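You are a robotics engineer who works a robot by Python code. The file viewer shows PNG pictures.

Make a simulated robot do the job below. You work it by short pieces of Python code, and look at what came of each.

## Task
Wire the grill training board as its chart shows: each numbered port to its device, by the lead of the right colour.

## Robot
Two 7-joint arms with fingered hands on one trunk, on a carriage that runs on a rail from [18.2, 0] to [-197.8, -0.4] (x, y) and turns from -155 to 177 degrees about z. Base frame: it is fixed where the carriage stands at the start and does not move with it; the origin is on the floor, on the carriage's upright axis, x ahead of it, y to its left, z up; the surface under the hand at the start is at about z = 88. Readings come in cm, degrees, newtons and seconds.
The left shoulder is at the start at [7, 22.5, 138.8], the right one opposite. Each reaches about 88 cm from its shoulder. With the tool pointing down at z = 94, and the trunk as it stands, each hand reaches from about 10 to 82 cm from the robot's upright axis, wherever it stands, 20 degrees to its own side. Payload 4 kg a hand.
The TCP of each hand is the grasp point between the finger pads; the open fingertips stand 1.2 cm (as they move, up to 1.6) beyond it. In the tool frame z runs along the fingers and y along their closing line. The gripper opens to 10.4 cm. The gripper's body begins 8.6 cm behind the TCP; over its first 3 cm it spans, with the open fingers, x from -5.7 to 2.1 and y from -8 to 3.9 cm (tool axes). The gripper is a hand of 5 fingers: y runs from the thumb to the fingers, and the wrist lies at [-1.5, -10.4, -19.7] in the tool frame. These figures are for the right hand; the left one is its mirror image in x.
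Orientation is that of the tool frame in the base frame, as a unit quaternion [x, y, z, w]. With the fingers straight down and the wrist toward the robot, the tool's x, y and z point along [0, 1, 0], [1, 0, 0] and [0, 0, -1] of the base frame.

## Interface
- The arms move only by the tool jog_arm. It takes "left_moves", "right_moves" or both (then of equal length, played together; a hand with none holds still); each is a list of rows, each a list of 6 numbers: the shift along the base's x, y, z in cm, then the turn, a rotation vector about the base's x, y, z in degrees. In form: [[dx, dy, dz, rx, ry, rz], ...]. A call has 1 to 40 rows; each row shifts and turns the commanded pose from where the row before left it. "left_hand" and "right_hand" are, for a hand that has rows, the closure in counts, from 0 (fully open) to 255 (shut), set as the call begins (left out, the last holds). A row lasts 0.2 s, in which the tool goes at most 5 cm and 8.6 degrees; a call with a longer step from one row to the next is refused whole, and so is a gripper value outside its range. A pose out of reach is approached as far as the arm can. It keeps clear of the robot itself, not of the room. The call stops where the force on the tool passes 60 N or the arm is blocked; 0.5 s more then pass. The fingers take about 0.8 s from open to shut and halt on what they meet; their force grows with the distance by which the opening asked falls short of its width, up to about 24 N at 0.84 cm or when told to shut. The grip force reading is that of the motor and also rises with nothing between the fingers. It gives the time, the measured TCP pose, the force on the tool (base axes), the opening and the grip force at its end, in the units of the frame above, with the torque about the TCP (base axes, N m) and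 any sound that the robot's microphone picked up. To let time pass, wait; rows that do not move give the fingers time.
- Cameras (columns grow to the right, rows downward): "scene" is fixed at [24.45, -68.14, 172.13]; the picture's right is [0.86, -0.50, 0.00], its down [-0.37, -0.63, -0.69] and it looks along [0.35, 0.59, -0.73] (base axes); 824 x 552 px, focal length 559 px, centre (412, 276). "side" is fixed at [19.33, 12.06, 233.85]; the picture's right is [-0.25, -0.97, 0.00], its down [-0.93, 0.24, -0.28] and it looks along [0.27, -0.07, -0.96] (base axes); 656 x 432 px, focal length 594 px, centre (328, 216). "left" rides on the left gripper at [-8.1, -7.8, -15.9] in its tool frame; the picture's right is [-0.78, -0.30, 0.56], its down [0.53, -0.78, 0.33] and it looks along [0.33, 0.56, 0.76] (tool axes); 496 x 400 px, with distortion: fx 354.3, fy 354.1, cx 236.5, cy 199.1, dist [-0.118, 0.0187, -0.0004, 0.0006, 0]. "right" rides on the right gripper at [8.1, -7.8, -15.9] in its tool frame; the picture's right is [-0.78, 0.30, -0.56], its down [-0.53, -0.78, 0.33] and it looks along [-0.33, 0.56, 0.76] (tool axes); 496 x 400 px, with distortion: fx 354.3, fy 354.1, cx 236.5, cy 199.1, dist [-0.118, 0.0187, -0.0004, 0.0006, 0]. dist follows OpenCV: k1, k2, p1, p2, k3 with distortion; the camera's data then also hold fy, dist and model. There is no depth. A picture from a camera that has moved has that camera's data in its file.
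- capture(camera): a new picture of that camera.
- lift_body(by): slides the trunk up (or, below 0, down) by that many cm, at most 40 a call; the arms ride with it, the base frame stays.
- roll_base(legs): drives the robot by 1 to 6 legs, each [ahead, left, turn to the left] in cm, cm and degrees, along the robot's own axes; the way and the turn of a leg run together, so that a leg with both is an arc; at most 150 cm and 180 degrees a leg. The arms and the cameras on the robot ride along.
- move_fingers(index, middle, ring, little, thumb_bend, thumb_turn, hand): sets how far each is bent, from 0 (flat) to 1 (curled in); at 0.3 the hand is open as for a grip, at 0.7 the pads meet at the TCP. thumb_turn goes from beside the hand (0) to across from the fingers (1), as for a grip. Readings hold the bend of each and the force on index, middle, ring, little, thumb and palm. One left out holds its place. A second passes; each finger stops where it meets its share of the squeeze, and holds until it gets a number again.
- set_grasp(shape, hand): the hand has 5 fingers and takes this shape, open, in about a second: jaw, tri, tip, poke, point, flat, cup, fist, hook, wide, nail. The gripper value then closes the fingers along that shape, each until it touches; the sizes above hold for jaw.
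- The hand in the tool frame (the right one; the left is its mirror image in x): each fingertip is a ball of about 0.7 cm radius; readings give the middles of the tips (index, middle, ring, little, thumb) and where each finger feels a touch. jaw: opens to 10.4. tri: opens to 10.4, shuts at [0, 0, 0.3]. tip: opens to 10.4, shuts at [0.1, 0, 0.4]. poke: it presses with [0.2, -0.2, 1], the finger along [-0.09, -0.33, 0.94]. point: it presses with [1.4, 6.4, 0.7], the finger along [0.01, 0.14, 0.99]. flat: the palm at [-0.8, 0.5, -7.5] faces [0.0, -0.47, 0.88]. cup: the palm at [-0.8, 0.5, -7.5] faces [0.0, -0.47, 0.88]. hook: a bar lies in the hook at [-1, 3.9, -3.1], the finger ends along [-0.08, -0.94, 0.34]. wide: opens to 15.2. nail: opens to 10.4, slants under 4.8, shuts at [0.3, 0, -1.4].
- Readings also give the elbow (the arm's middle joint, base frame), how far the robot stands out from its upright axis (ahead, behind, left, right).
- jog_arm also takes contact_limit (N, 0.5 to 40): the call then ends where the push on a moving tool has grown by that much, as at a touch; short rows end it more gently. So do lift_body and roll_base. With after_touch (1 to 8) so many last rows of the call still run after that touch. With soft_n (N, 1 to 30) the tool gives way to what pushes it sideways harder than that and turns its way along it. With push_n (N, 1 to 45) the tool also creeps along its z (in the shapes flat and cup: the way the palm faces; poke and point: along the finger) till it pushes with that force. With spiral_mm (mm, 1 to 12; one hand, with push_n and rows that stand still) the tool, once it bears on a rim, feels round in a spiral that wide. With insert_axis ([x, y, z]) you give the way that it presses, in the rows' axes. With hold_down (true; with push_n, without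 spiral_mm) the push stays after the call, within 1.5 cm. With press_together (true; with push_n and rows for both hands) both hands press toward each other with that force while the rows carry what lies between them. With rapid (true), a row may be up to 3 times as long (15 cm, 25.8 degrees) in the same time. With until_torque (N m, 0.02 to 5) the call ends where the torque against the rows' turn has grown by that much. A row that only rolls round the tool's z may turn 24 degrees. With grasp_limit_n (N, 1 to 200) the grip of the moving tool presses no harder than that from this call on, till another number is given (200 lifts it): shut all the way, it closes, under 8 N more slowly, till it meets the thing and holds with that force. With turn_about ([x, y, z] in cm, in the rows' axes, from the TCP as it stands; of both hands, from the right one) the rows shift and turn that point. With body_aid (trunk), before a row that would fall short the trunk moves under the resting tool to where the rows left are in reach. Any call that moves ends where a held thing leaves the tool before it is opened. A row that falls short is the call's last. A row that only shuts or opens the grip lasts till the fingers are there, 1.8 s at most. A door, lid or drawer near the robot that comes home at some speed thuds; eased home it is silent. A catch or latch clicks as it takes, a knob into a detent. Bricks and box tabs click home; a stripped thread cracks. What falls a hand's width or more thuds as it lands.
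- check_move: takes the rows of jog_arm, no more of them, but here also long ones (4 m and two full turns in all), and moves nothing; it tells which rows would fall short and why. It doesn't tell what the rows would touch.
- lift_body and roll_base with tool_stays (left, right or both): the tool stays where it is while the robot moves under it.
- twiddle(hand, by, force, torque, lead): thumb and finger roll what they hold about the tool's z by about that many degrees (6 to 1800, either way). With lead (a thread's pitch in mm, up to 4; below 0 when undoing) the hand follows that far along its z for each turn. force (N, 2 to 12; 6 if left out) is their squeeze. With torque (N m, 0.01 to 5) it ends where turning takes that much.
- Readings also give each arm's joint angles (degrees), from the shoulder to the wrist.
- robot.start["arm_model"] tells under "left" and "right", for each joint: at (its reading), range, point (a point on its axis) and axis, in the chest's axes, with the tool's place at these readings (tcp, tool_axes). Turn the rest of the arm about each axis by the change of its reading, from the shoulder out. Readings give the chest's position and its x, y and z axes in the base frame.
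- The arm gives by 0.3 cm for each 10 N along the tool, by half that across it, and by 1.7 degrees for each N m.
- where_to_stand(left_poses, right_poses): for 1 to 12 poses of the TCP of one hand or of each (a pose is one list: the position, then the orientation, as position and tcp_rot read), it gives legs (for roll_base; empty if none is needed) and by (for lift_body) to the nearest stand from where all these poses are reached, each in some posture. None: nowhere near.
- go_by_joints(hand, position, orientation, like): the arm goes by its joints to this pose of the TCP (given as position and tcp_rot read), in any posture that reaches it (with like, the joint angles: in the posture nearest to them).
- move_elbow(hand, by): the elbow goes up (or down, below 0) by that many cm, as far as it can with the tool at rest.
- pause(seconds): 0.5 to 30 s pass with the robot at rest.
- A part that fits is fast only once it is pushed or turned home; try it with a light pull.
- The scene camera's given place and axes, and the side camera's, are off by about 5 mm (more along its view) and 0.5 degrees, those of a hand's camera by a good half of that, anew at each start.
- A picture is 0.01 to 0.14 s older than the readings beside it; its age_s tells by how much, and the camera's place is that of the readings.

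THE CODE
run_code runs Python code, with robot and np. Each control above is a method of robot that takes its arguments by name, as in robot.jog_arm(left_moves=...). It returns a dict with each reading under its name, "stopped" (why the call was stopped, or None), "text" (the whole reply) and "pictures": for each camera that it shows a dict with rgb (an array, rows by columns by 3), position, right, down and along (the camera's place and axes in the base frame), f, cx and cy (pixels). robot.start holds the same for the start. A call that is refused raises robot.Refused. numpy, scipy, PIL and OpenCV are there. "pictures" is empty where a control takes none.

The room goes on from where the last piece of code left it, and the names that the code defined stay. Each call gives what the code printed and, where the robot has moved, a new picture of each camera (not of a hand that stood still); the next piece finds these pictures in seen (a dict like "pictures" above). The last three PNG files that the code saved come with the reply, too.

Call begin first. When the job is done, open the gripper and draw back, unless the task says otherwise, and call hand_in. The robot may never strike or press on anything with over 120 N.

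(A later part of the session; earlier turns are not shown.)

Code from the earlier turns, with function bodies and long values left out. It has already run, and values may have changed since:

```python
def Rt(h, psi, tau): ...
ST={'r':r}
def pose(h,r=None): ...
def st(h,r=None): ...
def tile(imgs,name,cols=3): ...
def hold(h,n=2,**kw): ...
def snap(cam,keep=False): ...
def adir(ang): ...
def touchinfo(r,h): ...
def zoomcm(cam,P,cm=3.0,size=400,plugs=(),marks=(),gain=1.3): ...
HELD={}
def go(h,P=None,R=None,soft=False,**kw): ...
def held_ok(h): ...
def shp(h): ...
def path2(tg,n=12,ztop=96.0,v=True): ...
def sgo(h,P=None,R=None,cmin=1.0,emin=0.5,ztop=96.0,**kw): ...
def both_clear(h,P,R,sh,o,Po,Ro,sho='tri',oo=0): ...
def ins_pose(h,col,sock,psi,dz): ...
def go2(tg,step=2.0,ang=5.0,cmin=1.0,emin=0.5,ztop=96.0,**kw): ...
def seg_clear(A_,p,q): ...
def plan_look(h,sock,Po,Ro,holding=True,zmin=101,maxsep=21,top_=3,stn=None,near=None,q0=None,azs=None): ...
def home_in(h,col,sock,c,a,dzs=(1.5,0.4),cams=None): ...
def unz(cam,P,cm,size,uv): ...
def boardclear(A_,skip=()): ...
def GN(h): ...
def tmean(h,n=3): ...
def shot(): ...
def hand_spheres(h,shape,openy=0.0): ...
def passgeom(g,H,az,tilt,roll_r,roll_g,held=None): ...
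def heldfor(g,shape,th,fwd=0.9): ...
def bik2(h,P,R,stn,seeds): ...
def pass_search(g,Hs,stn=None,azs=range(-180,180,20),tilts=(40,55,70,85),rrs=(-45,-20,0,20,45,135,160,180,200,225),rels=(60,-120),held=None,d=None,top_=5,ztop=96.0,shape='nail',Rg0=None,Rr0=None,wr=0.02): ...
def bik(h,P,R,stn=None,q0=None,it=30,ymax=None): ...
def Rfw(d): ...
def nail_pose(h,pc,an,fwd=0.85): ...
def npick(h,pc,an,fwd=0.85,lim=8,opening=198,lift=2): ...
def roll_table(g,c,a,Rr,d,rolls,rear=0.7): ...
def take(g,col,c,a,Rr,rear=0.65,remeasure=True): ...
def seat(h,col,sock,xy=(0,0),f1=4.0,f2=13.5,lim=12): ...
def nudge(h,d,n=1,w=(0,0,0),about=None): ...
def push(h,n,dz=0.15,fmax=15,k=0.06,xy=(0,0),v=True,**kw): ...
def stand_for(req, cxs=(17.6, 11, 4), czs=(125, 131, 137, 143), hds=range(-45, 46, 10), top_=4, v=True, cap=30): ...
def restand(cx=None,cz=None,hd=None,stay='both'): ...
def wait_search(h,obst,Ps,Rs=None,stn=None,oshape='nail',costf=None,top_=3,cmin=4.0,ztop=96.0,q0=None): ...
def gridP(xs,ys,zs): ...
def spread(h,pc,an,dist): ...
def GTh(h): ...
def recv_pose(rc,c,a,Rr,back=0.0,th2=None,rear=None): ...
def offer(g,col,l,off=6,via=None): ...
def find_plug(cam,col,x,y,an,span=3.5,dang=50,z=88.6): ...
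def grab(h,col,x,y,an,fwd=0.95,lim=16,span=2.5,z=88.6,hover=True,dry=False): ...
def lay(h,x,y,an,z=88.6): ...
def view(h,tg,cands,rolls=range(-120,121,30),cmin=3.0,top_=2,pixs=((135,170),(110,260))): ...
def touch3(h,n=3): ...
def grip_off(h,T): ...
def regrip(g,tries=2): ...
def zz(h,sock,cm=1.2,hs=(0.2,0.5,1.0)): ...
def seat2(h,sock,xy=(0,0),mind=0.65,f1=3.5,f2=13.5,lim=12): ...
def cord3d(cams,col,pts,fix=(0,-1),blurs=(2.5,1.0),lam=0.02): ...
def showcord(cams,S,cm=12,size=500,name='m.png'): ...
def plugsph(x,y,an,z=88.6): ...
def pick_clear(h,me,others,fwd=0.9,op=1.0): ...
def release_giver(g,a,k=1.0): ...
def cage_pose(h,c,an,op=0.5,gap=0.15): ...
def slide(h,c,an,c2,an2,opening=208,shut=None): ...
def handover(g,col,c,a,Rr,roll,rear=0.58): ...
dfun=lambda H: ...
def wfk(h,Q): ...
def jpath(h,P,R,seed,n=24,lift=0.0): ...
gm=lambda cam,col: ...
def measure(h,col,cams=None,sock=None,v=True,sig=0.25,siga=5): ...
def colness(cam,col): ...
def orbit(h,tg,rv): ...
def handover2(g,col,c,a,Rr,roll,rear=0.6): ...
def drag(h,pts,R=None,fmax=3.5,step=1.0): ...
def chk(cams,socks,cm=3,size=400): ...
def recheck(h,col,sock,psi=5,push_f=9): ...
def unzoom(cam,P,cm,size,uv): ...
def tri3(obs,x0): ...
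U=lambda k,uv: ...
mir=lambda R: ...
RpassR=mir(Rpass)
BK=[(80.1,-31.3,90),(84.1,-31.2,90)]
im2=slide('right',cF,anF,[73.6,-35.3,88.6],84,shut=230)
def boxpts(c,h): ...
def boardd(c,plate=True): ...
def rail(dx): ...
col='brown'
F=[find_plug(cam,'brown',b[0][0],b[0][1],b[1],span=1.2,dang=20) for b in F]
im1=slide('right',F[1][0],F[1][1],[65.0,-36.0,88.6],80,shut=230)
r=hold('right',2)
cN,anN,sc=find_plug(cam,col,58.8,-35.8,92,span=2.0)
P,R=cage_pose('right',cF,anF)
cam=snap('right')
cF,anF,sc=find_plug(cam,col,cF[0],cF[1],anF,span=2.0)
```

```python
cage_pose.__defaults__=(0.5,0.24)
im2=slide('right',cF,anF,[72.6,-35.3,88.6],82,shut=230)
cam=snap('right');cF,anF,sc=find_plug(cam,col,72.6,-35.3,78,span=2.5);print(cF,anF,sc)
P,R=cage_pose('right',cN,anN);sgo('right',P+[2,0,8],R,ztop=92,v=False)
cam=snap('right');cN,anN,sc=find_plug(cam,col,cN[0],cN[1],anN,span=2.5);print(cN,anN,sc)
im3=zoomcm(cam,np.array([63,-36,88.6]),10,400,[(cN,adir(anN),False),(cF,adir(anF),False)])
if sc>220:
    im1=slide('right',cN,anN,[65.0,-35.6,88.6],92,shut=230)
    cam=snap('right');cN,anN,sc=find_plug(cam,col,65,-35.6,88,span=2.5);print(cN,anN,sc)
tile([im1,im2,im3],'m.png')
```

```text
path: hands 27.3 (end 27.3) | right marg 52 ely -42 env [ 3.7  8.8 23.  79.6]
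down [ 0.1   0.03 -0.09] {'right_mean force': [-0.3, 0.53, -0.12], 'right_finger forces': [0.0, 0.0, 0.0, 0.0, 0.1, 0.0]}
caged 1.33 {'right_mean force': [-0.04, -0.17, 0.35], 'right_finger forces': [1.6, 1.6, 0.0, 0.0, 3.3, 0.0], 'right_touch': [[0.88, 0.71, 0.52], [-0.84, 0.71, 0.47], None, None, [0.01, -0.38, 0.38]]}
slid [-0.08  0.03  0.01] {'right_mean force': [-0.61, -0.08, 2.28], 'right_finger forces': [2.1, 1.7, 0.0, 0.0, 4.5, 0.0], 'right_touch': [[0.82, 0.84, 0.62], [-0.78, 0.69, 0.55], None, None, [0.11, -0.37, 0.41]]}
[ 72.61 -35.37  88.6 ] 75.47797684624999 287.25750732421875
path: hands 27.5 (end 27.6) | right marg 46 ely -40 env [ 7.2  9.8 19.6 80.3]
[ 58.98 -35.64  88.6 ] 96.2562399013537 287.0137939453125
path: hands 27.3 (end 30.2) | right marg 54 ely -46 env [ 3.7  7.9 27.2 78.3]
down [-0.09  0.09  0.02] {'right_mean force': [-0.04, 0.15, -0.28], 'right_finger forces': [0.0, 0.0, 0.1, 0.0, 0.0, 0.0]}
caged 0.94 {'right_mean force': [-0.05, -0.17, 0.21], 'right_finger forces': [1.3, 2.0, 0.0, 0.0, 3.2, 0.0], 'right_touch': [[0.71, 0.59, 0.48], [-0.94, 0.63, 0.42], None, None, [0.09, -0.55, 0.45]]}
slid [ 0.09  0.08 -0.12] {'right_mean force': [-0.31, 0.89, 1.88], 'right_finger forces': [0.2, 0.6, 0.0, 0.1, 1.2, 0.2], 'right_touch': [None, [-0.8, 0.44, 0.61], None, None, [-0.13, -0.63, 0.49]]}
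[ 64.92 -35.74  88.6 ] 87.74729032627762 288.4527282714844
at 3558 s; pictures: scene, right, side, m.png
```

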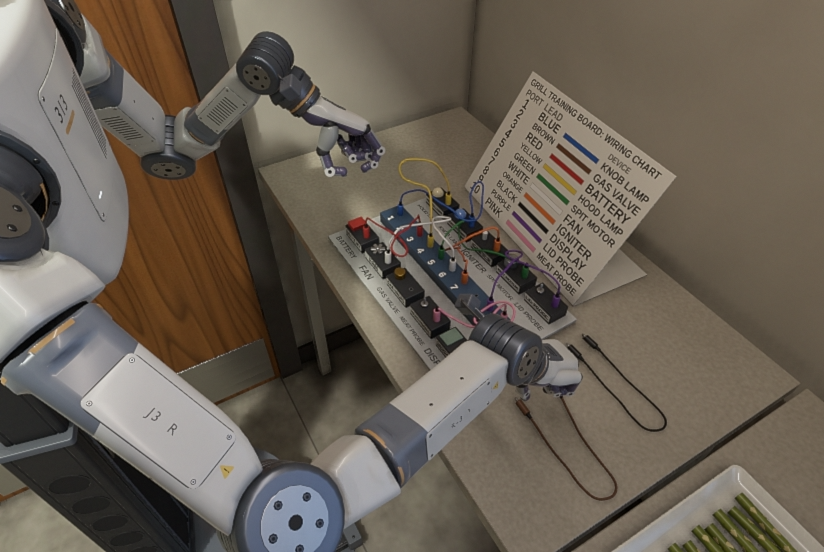

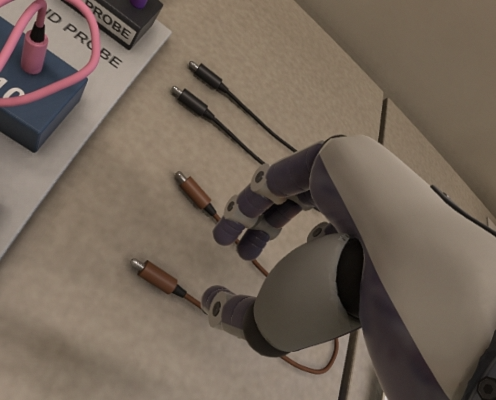

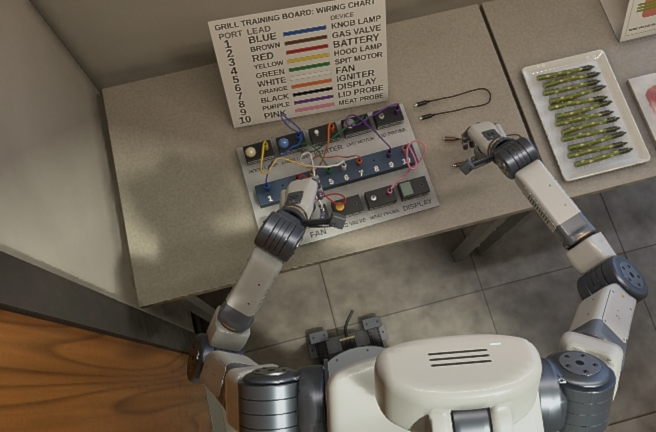

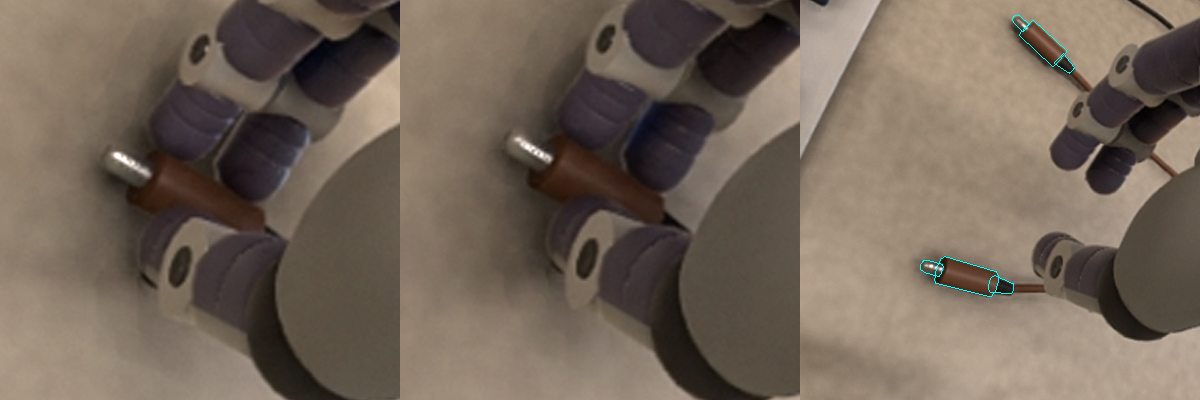

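```python
cam=snap('right');cF,anF,sc=find_plug(cam,col,cF[0],cF[1],anF,span=1.5);print(cF,anF,sc)
Pn,Rn_=nail_pose('left',cF,anF)
print(pick_clear('left',(cF[0],cF[1],anF),[(cN[0],cN[1],anN),BK[0]]),shp('left'))
sgo('right',pose('right')[0]+[0,-1,5],None,v=False,ztop=92)
go2({'left':([60,-3,114],Rt('left',15,15)),'right':([67,-42,105],RpassR)},ztop=96)
restand(cx=12,cz=140,hd=-23)
go2({'left':([64,-12,114],Rt('left',20,15)),'right':([70,-43,106],RpassR)},ztop=96)
restand(cx=14,cz=139,hd=-34)
go2({'left':([66,-19,111],Rt('left',15,10)),'right':([72,-47,108],RpassR)},ztop=99)
restand(cx=14,cz=137,hd=-44)
_=path2({'left':(Pn+[0,4,14],Rn_)},ztop=99);_=path2({'left':(Pn+[0,1,6.5],Rn_)},ztop=96)
```

```text
[ 72.45 -35.33  88.6 ] 74.40562755803353 256.51873779296875
([np.float64(2.29), np.float64(3.34)], [('plate', 4.48), ('strip', 5.68)]) nail
path: hands 29.5 (end 30.4) | right marg 59 ely -46 env [ 7.1 10.3 24.5 82.5]
path: hands 30.5 (end 31.6) | left marg 11 ely 33 env [24.1 18.7 34.3 12.4] | right marg 60 ely -47 env [12.2 11.7 27.2 83.5]
left p [ 59.87  -3.1  114.06] z [-0.06 -0.25 -0.97] y [ 0.97 -0.25  0.  ] F [0.2, 0.4, -0.7] w 2.34 gf 0.0 q [25.9, 17.2, -27.1, 119.2, 21.4, -93.1, 40.5] elb [36.29, 26.27, 113.06] stop: None
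right p [ 67.07 -42.   104.89] z [ 0.35  0.37 -0.86] y [ 0.93 -0.27  0.26] F [0.2, 1.5, -0.2] w 2.22 gf 0.0 q [29.1, 44.0, -33.0, 80.8, 59.1, -30.9, 21.3] elb [18.16, -48.64, 120.8] stop: None
stand [ 12.1 140.3 -22.8] elbows [41.44, 27.74, 110.62] [18.38, -47.92, 117.85]
path: hands 24.4 (end 24.4) | left marg 7 ely 28 env [16.3 15.  30.8 17.5] | right marg 57 ely -47 env [15.4 17.1 29.4 92.3]
left p [ 63.95 -11.92 114.07] z [-0.09 -0.25 -0.96] y [ 0.94 -0.34 -0.  ] F [-0.1, -1.4, -0.8] w 2.34 gf 0.0 q [27.1, 16.5, -26.3, 120.4, 18.4, -97.2, 44.6] elb [45.9, 19.49, 111.79] stop: None
right p [ 70.07 -42.82 105.96] z [ 0.35  0.37 -0.86] y [ 0.93 -0.27  0.26] F [0.0, -0.5, 1.0] w 2.22 gf 0.0 q [39.5, 33.6, -39.6, 76.5, 60.5, -36.5, 15.8] elb [21.03, -47.41, 118.91] stop: None
stand [ 13.9 139.1 -34. ] elbows [49.56, 19.84, 110.15] [21.42, -45.01, 117.93]
path: hands 17.9 (end 17.9) | left marg 11 ely 20 env [15.7  6.6 27.7 28.6] | right marg 42 ely -45 env [16.4 17.  29.1 90.5]
left p [ 65.97 -18.94 110.97] z [-0.04 -0.17 -0.99] y [ 0.97 -0.26  0.  ] F [0.0, 0.5, -0.3] w 2.34 gf 0.0 q [26.6, 16.8, -27.6, 118.2, 6.1, -102.0, 52.6] elb [50.65, 12.75, 110.61] stop: None
right p [ 72.06 -47.08 107.95] z [ 0.35  0.38 -0.86] y [ 0.93 -0.27  0.26] F [-1.4, -1.0, 0.1] w 2.22 gf 0.1 q [52.3, 18.4, -42.6, 58.5, 69.6, -41.6, -0.5] elb [23.94, -45.24, 120.28] stop: None
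stand [ 13.9 137.4 -44.1] elbows [53.17, 11.97, 108.82] [25.14, -41.81, 121.77]
path: hands 5.5 (end 5.5) | left marg 8 ely 12 env [14.   3.7 18.4 36.5]
path: hands 5.7 (end 5.7) | left marg 8 ely 12 env [ 6.5  4.  16.1 36.5]
at 3578 s; pictures: scene, right, left, side
```

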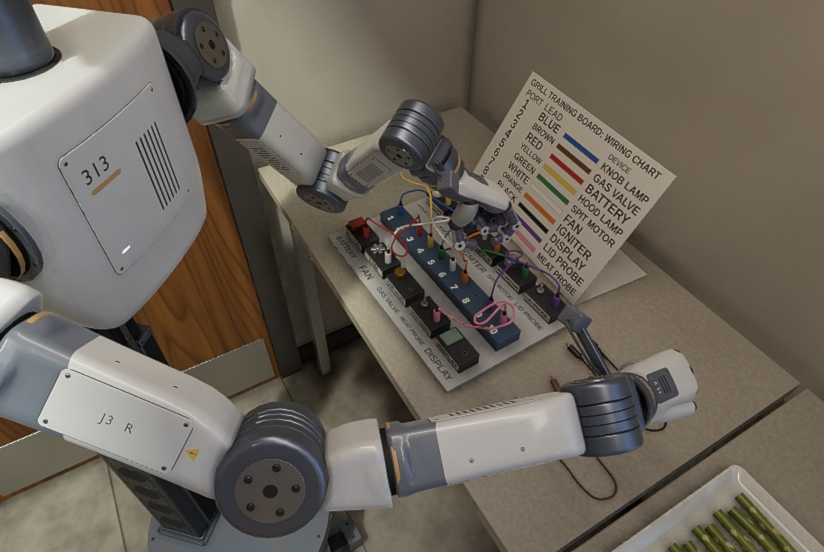

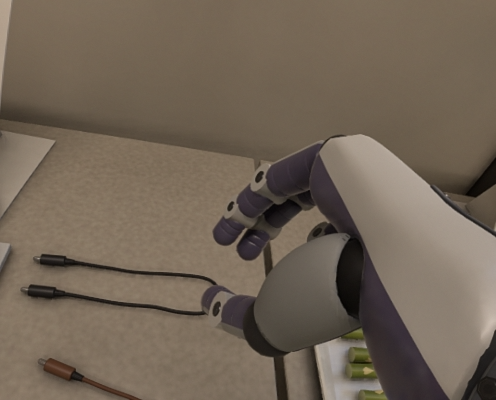

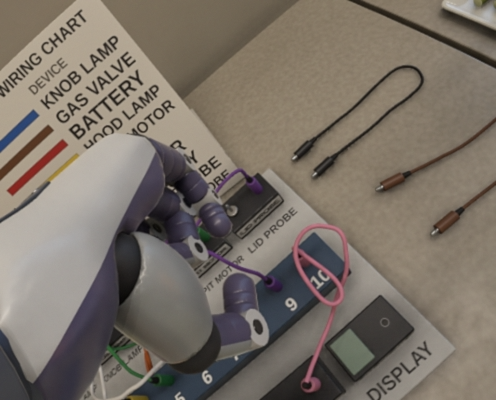

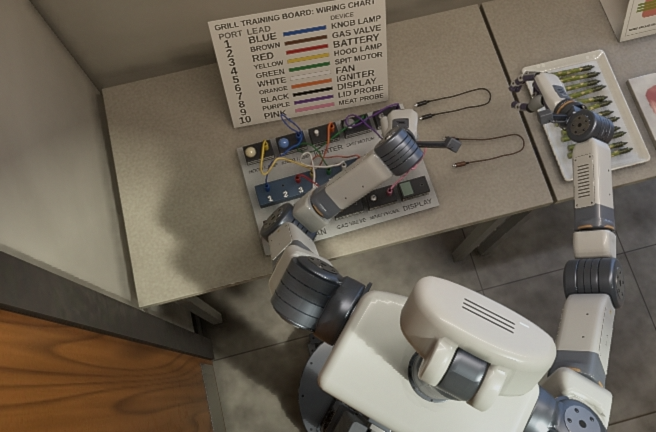

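```python
go2({'left':(Pn+[0,4,14],Rn_),'right':([72,-49,109],RpassR)},ztop=99)
c,an=grab('left',col,cF[0],cF[1],anF,fwd=0.85,dry=True)
st('left')
```

```text
path: hands 7.7 (end 7.7) | left marg 8 ely 12 env [14.   3.7 18.4 36.5] | right marg 25 ely -42 env [18.3 21.6 31.6 87.4]
left p [ 72.9  -30.27 101.27] z [ 0.    0.01 -1.  ] y [ 0.96 -0.27 -0.  ] F [-0.6, 0.1, 0.2] w 2.34 gf 0.0 q [33.8, 14.3, -29.1, 89.0, -2.0, -90.6, 52.2] elb [54.05, 3.06, 110.17] stop: None
right p [ 72.12 -48.96 108.93] z [ 0.35  0.37 -0.86] y [ 0.93 -0.27  0.26] F [0.6, -0.7, 0.5] w 2.22 gf 0.1 q [62.8, 1.3, -41.6, 37.4, 74.3, -45.0, -14.5] elb [25.83, -42.27, 123.16] stop: None
path: hands 7.5 (end 7.5) | left marg 24 ely 3 env [ 6.5  6.1 15.9 46.2]
plug [ 72.62 -35.29  88.6 ] 74.3 246 [('plate', 4.5), ('strip', 5.71)]
NOT PICKED
left p [ 73.05 -33.39  93.75] z [-0.  0. -1.] y [ 0.96 -0.27 -0.  ] F [0.8, 0.5, 0.1] w 2.34 gf 0.1 q [34.3, 10.2, -32.3, 74.2, -5.1, -78.6, 56.7] elb [52.71, 0.95, 110.33] stop: None
at 3582 s; pictures: scene, right, left, side, m.png
```

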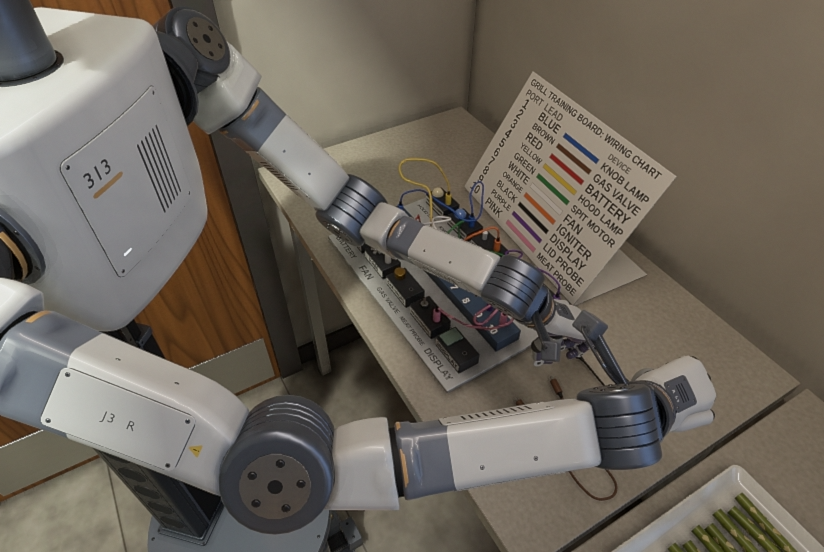

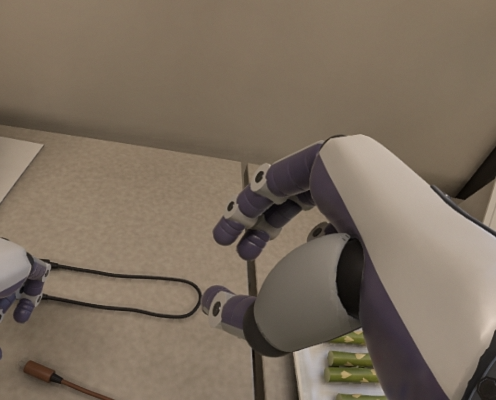

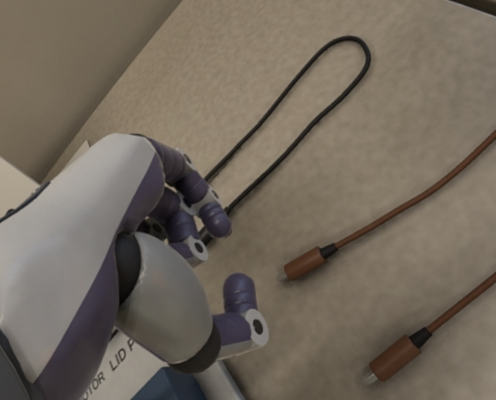

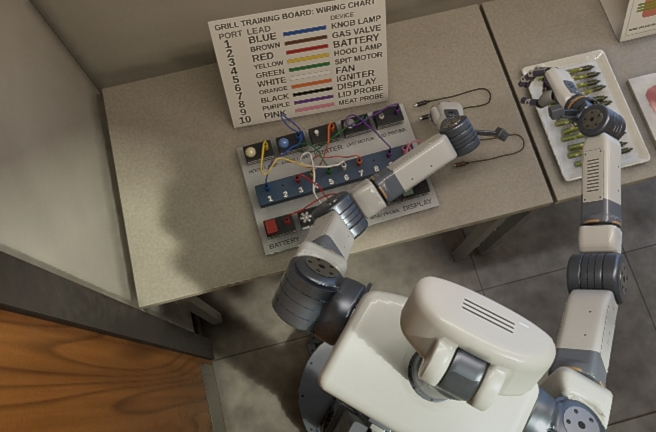

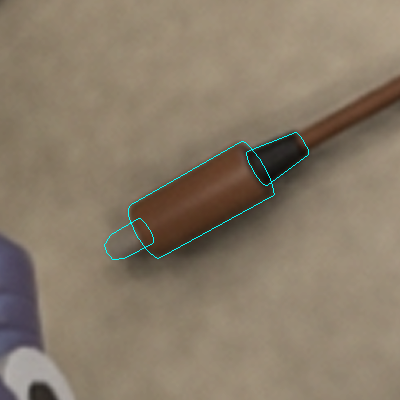

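```python
c,an=grab('left',col,c[0],c[1],an,fwd=0.84,hover=False)
r=hold('left',6);print(touchinfo(r,'left'));p,R=pose('left')
tile([zoomcm(snap('left'),p+R@HELD['left'][0],3,400,[(p+R@np.array([-1.15,-0.5,-1.2]),R@HELD['left'][1],False)]),zoomcm(snap('right'),p+R@HELD['left'][0],3,400,[(p+R@np.array([-1.15,-0.5,-1.2]),R@HELD['left'][1],False)])],'k.png')
```

```text
plug [ 72.61 -35.29  88.6 ] 74.3 246 [('plate', 4.51), ('strip', 5.72)]
low [0.01 0.07 0.48] {'left_mean force': [0.27, 0.1, -0.42], 'left_finger forces': [0.0, 0.2, 0.0, 0.0, 0.1, 0.1]}
down [0.09 0.1  0.05] {'left_mean force': [0.21, 0.11, 1.16], 'left_finger forces': [3.4, 0.0, 0.0, 0.1, 0.0, 0.0], 'left_touch': [[-0.54, 1.36, -0.71], None, None, None, None]}
shut [-0.02  0.17 -0.11] 0.77 5.0 {'left_mean force': [1.01, 0.06, 3.14], 'left_finger forces': [8.2, 0.1, 0.0, 0.0, 6.4, 0.0], 'left_touch': [[-0.75, 0.55, -1.25], None, None, None, [-0.27, -0.92, -1.4]]}
lifted 0.4 16.0 {'left_mean force': [-0.01, 0.07, -0.25], 'left_finger forces': [16.5, 0.1, 0.1, 0.0, 15.5, 0.0], 'left_touch': [[-0.32, 0.26, -1.23], None, None, None, [-0.33, -0.96, -1.36]]} (array([-1.27, -0.18, -1.33]), array([1., 0., 0.]))
{'left_mean force': [0.28, -0.09, -0.24], 'left_finger forces': [16.3, 0.0, 0.0, 0.1, 15.5, 0.1], 'left_touch': [[-0.28, 0.33, -1.22], None, None, None, [-0.28, -0.9, -1.33]]}
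at 3593 s; pictures: scene, left, side, m.png, k.png
```

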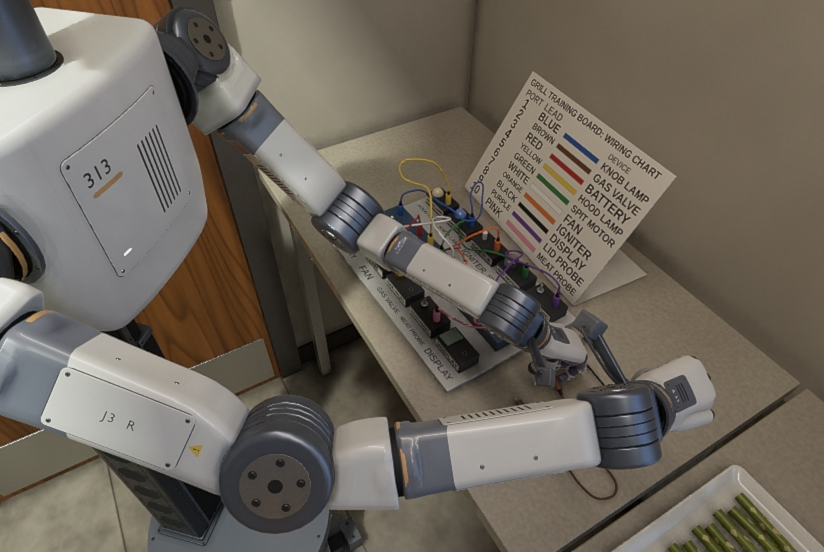

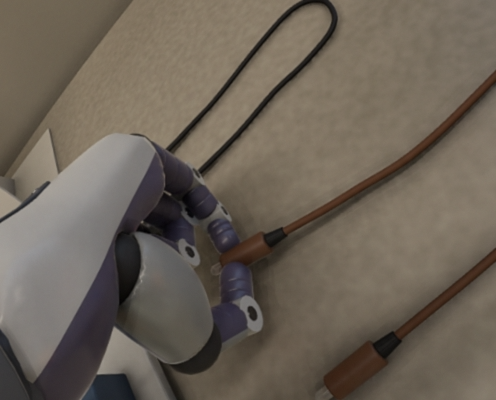

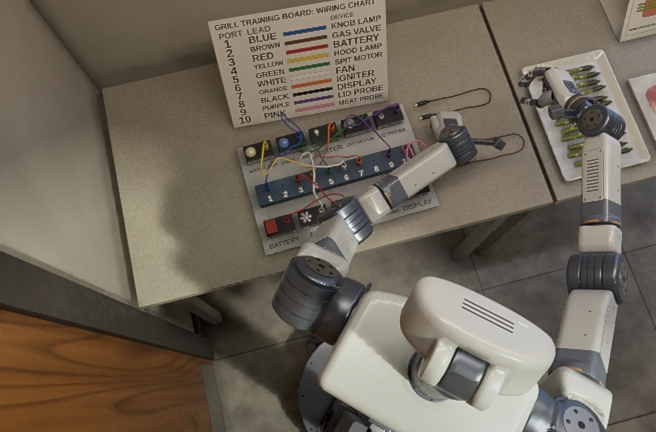

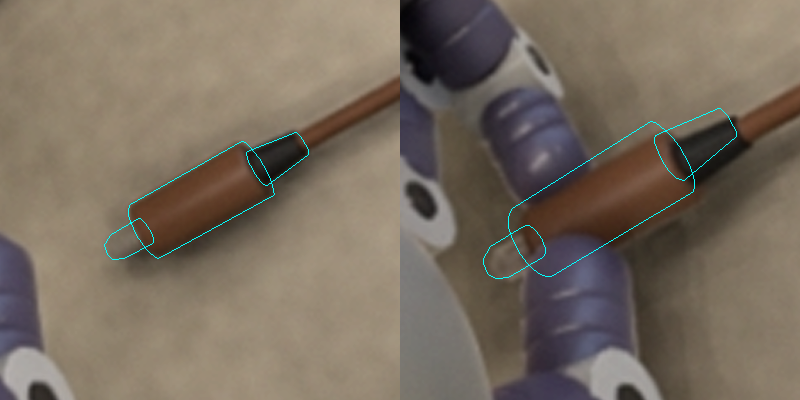

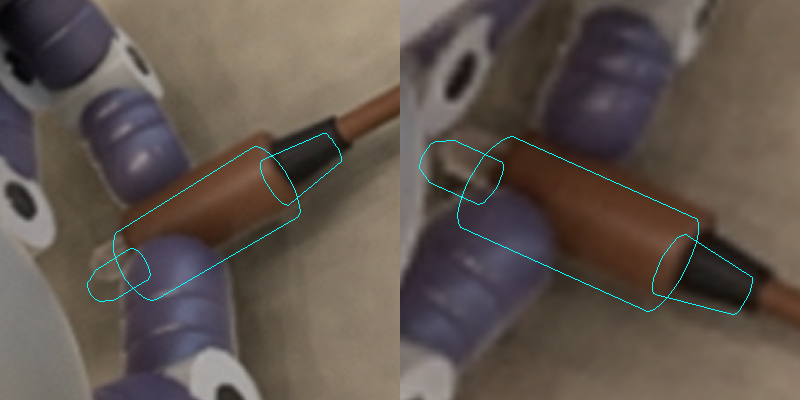

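```python
HELD['left']=(np.array([-1.22,-0.35,-1.27]),np.array([1.,0,0]))
l=(np.array([70.5,-37,95.5]),-68,50,30,157)
c,a,Rr=offer('left',col,l,via=np.zeros(3))
```

```text
path: hands 6.8 (end 6.8) | left marg 31 ely 0 env [ 1.4  4.4 14.3 48.6]
path: hands 7.0 (end 14.4) | left marg 32 ely 3 env [ 4.8  4.6 14.1 45.8]
left p [ 70.49 -36.93  93.79] z [-0.59 -0.4  -0.7 ] y [ 0.76 -0.58 -0.3 ] F [-0.3, -0.2, 0.0] w 0.34 gf 16.3 q [33.7, 13.3, -15.8, 61.7, 49.0, -61.1, 27.1] elb [54.13, 2.88, 110.64] stop: None
left gf 16.8 touch [[-0.26, 0.24, -1.13], None, None, None, [-0.34, -0.87, -1.31]]
path: hands 8.9 (end 8.9) | right marg 24 ely -42 env [16.4 18.2 31.8 87.7]
path: hands 4.3 (end 4.3) | right marg 28 ely -40 env [11.2 14.  26.8 85.7]
right p [ 68.09 -40.1  101.14] z [ 0.36  0.4  -0.84] y [ 0.92 -0.03  0.38] F [-0.5, -0.5, 0.3] w 2.88 gf 0.1 q [46.3, 4.2, -40.9, 54.1, 79.4, -43.0, -31.9] elb [20.82, -39.57, 114.69] stop: None
meas tip [ 71.27 -35.56  94.08] axis [ 0.34  0.74 -0.57]  [[13.3, 2.6, 3.3], [15.9, 2.4, 3.2]] nref [0, 0] tool [-1.24 -0.29 -0.96] [ 1.   0.  -0.1] pinch [-0.2  -0.34 -1.21] gf 15.5
c [ 70.49 -37.24  95.36] cord [-0.41 -0.91  0.02] 1.24 angle to rear 34
-20 clr 0.01 cord -34 130 marg 5 | -10 clr 0.11 cord -27 128 marg 17 | 0 clr 0.22 cord -21 126 marg 20 | 10 clr 0.27 cord -14 125 marg 22 | 20 clr 0.12 cord -7 124 marg 22 |
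at 3611 s; pictures: scene, right, left, side, m.png
```

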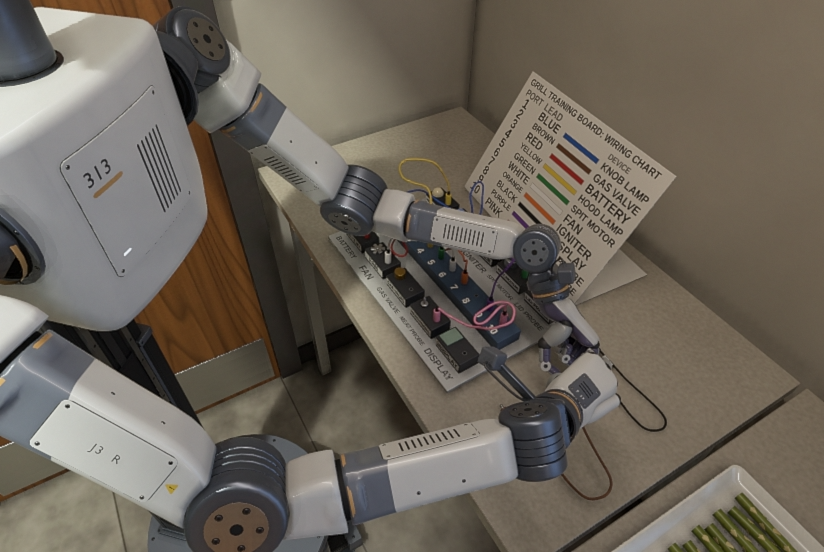

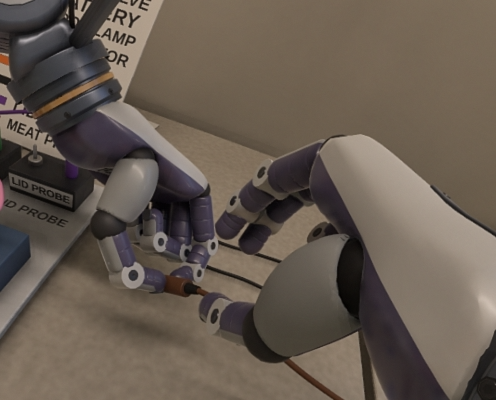

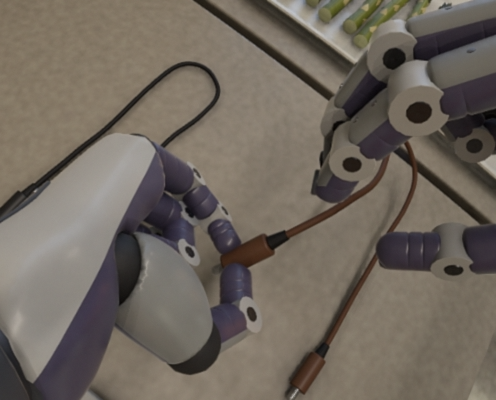

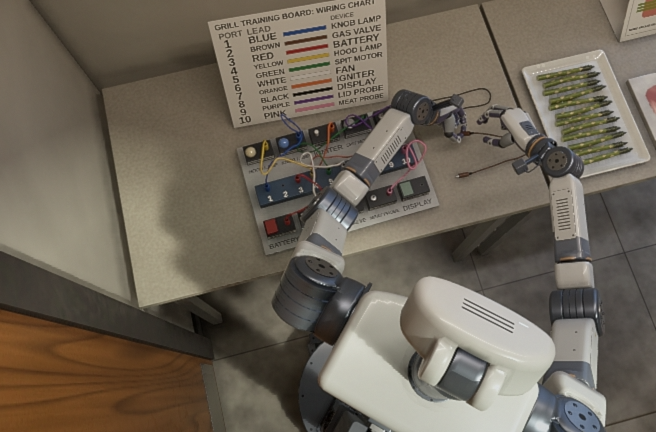

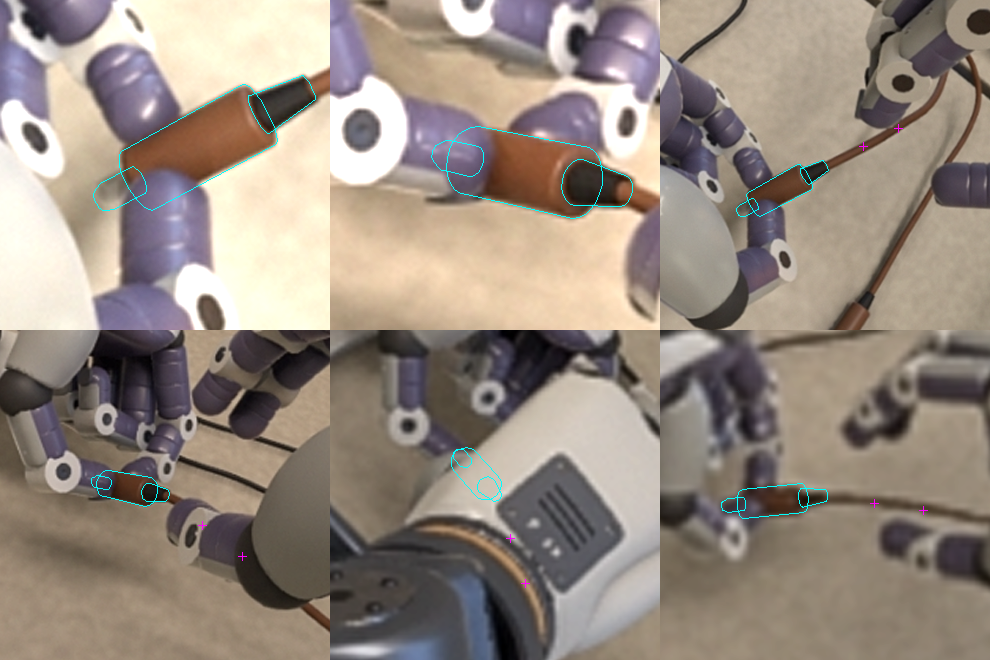

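```python
ok,c,a=handover('left',col,c,a,Rr,10,rear=0.56)
```

```text
path: hands 4.5 (end 4.6) | right marg 27 ely -40 env [10.2 14.9 26.3 85.3]
meas tip [ 71.19 -35.52  94.13] axis [ 0.31  0.8  -0.52]  [[14.0, 2.3, 3.5], [15.3, 1.0, 3.6]] nref [0, 0] tool [-1.25 -0.21 -0.89] [ 0.99 -0.07 -0.13] pinch [-0.24 -0.36 -1.2 ] gf 16.4
moved [ 0.01 -0.08 -0.07]
clr 0.12
closed [4.4, 1.4, 0.1, 0.0, 4.9, 0.1] [[0.67, 0.74, 0.68], [-0.34, 0.15, 0.1], None, None, [0.11, -0.44, 0.26]] giver [16.9, 0.0, 0.1, 0.0, 14.8, 0.0] [[-0.31, 0.24, -1.22], None, None, None, [-0.13, -0.94, -1.31]]
False False
at 3634 s; pictures: scene, right, side, m.png
```

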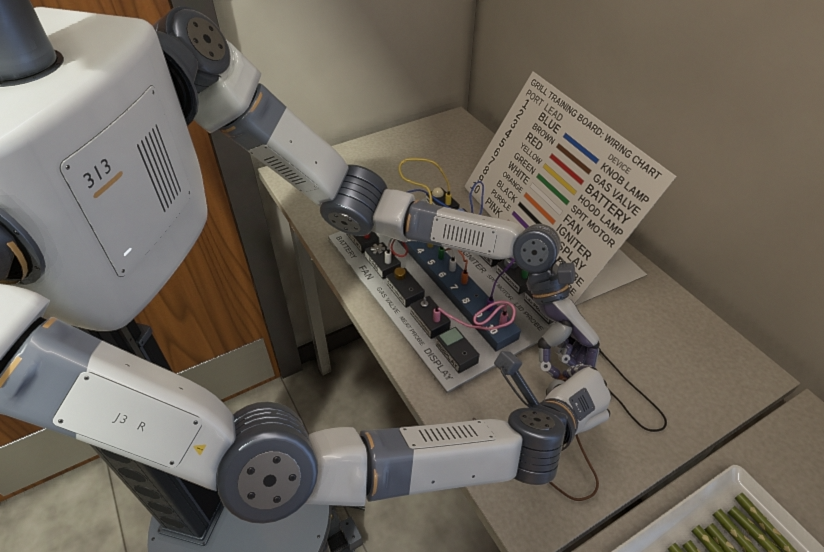

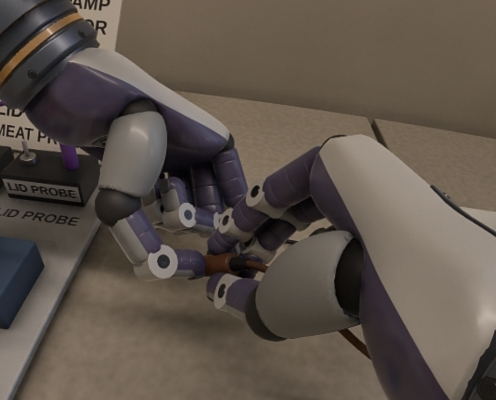

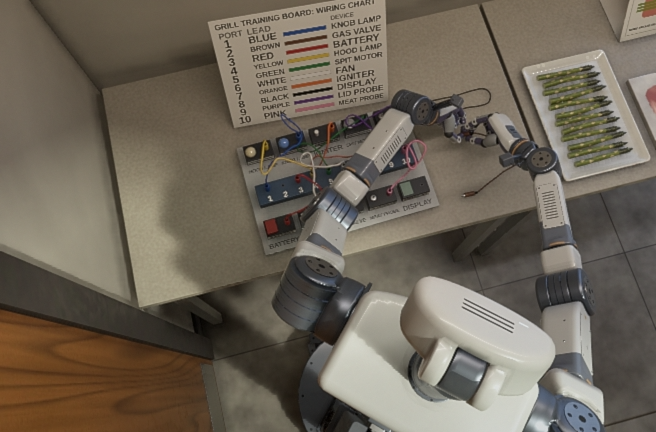

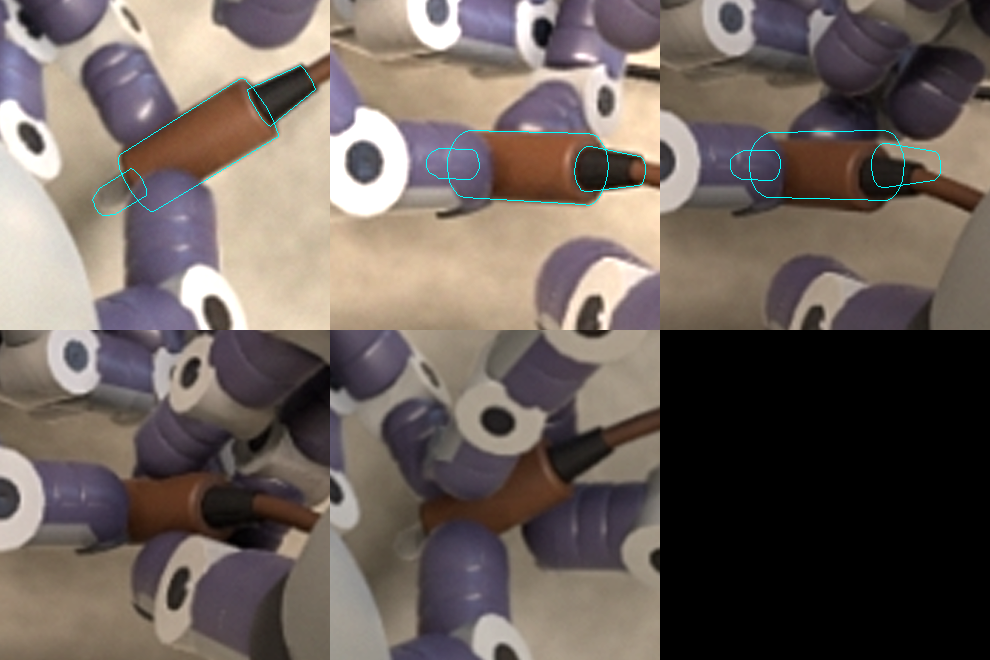

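```python
ok2=regrip('left',3);print(ok2,ST['r']['right_finger forces'],touchinfo(ST['r'],'left'))
c2,a2,tip,ims=measure('left',col,['left','right'],sig=0.2,siga=5);p,Rn=pose('right');print('in right',Rn.T@(c2-p),Rn.T@a2)
tile(ims,'m.png')
```

```text
touch [[0.68, 0.72, 0.7], [-0.43, 0.23, 0.14], [0.13, -0.52, 0.26]] centre [0.13 0.11] mid-index -0.49
touch [[0.6, 0.36, 0.6], [-0.43, 0.2, 0.28], [0.1, -0.77, 0.2]] centre [-0.01 -0.15] mid-index -0.17
True [3.7, 3.1, 0.0, 0.0, 4.5, 0.0] {'left_mean force': [-0.88, 0.73, -0.13], 'left_finger forces': [16.8, 0.0, 0.1, 0.0, 16.8, 0.1], 'left_touch': [[-0.29, 0.15, -1.11], None, None, None, [-0.31, -0.81, -1.22]]}
meas tip [ 71.27 -35.41  94.23] axis [ 0.37  0.79 -0.48]  [[7.6, 1.5, 3.0], [4.5, 1.4, 2.3]] nref [0, 0] tool [-1.21 -0.32 -0.94] [ 0.98 -0.03 -0.2 ] pinch [-0.31 -0.36 -1.15] gf 15.9
in right [0.2  0.06 0.73] [0.39 0.07 0.92]
at 3646 s; pictures: scene, side, m.png
```

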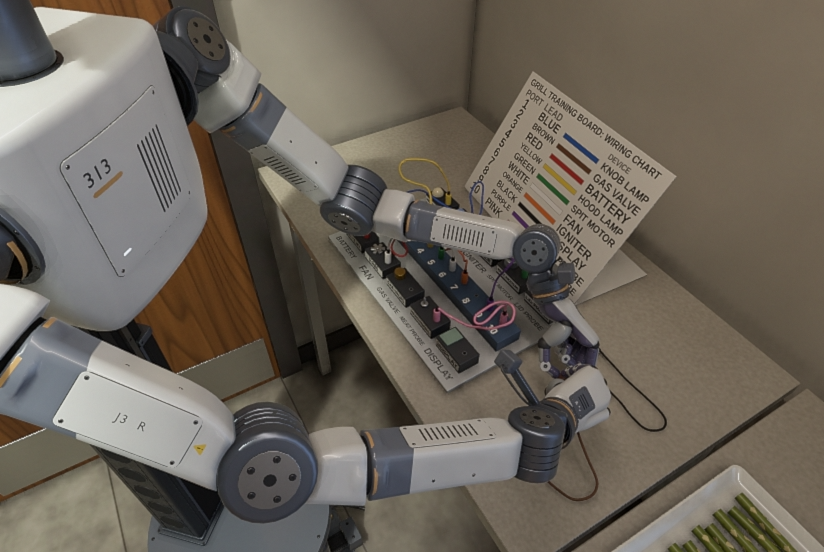

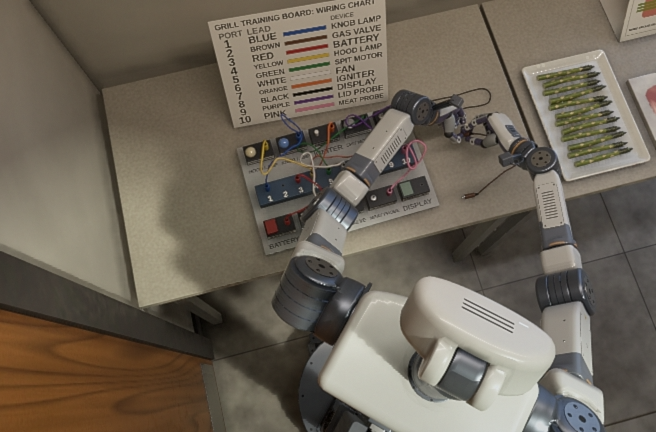

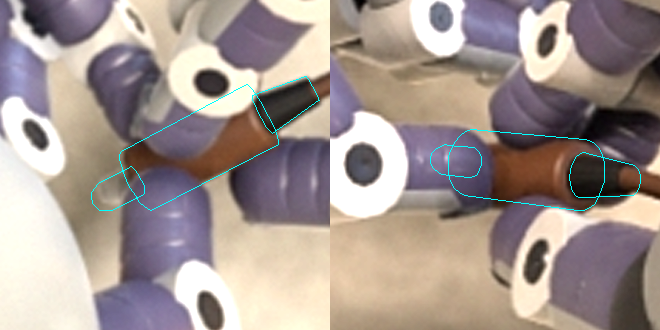

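```python
HELD['right']=(Rn.T@(c2-p),Rn.T@a2)
release_giver('left',a2);c,a,tip,ims=measure('right',col,['right','left'])
k=snap('side');c2,an2,sc=find_plug(k,col,58.5,-35.5,120,span=4);print(c2,an2,sc)
tile(ims+[zoomcm(k,c2,9,330,[(c2,adir(an2),False)])],'m.png')
```

```text
[('table', 4.16), ('lid_p', 3.57), ('lid_p', 2.94)] [4.2, 5.2, 7.2]
released 4.8 [2.9, 2.6, 0.1, 0.0, 4.8, 0.0] [[0.58, 0.33, 0.55], [-0.38, 0.21, 0.29], None, None, [0.11, -0.83, 0.29]]
held 4.3 [2.9, 2.7, 0.0, 0.0, 4.8, 0.1] [[0.56, 0.35, 0.55], [-0.33, 0.25, 0.29], None, None, [0.1, -0.8, 0.28]]
meas tip [ 71.2  -35.73  93.59] axis [ 0.38  0.65 -0.65]  [[12.4, 7.1, 2.3], [10.9, 1.2, 2.2]] nref [0, 0] tool [ 0.05 -0.08  0.87] [0.18 0.06 0.98] pinch [ 0.1  -0.21  0.3 ] gf 4.1
[ 56.19 -35.31  88.6 ] 87.79219075633816 158.9340362548828
at 3651 s; pictures: scene, left, side, m.png
```

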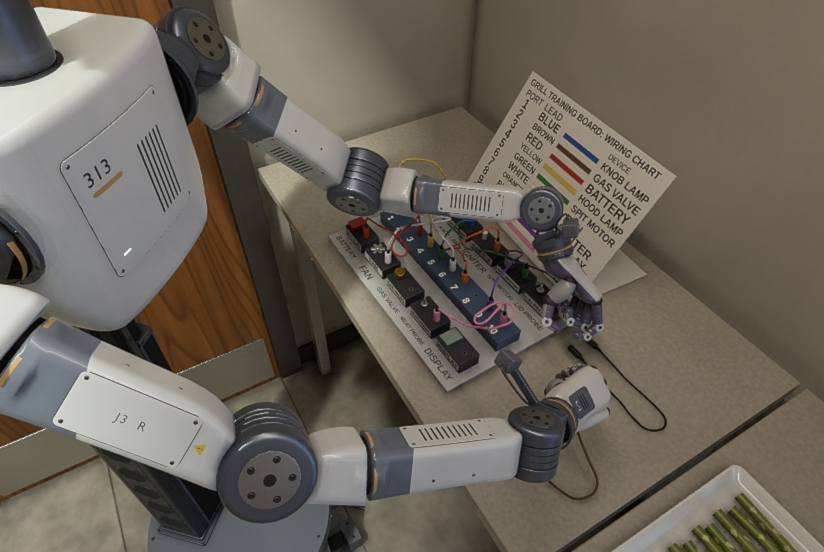

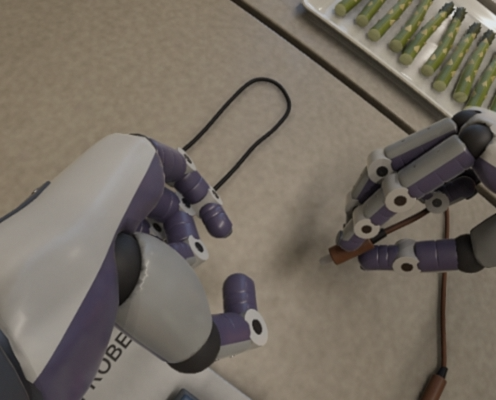

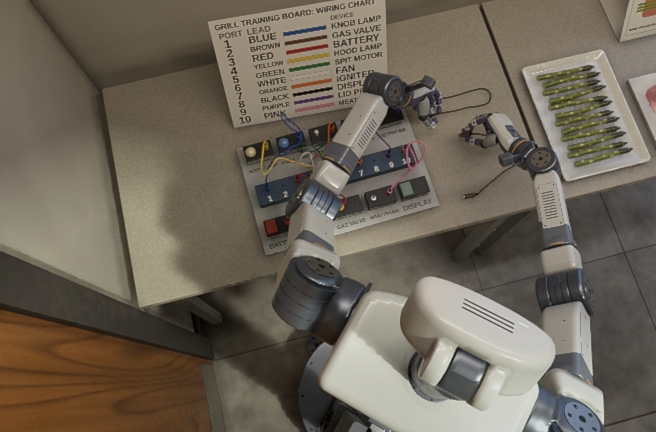

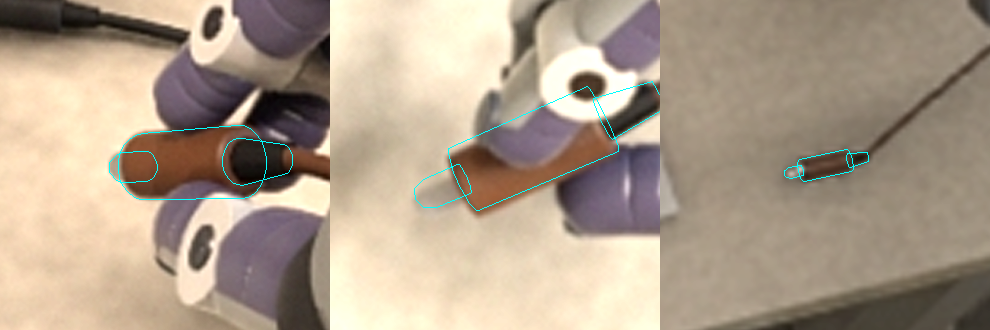

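```python
sgo('left',[73,-26,108],None,v=False,ztop=94)
sgo('left',[64,-21,107],Rt('left',5,0),v=False,ztop=97)
ims=[];p,Rn=pose('right')
for P,R in(([71,-39,99],Rn),([71,-42,103],Rn)):
    sgo('right',P,R,step=0.8,v=False,ztop=92);hold('right',4)
    k=snap('side');c2,an2,sc=find_plug(k,col,c2[0],c2[1],100,span=3);print(c2,an2,sc)
    ims.append(zoomcm(k,c2+[4,-5,0],14,500,[(c2,adir(an2),False)]))
    if c2[0]<55: break
held_ok('right');tile(ims,'m.png')
```

```text
path: hands 6.4 (end 13.7) | left marg 37 ely 13 env [ 7.1  2.2  8.7 36.3]
path: hands 11.3 (end 11.3) | left marg 1 ely 15 env [17.4  8.4 16.3 34.4]
path: hands 10.0 (end 10.0) | right marg 21 ely -38 env [ 6.4 11.5 22.4 83.4]
[ 56.18 -35.3   88.6 ] 88.07383767842808 160.03981018066406
path: hands 10.1 (end 10.6) | right marg 22 ely -39 env [ 9.8 14.  23.9 84.7]
[ 58.3 -35.4  88.6] 90.05773848333749 158.0502471923828
right gf 4.2 touch [[0.55, 0.29, 0.55], [-0.35, 0.23, 0.26], None, None, [0.14, -0.78, 0.25]]
at 3664 s; pictures: scene, right, left, side, m.png
```

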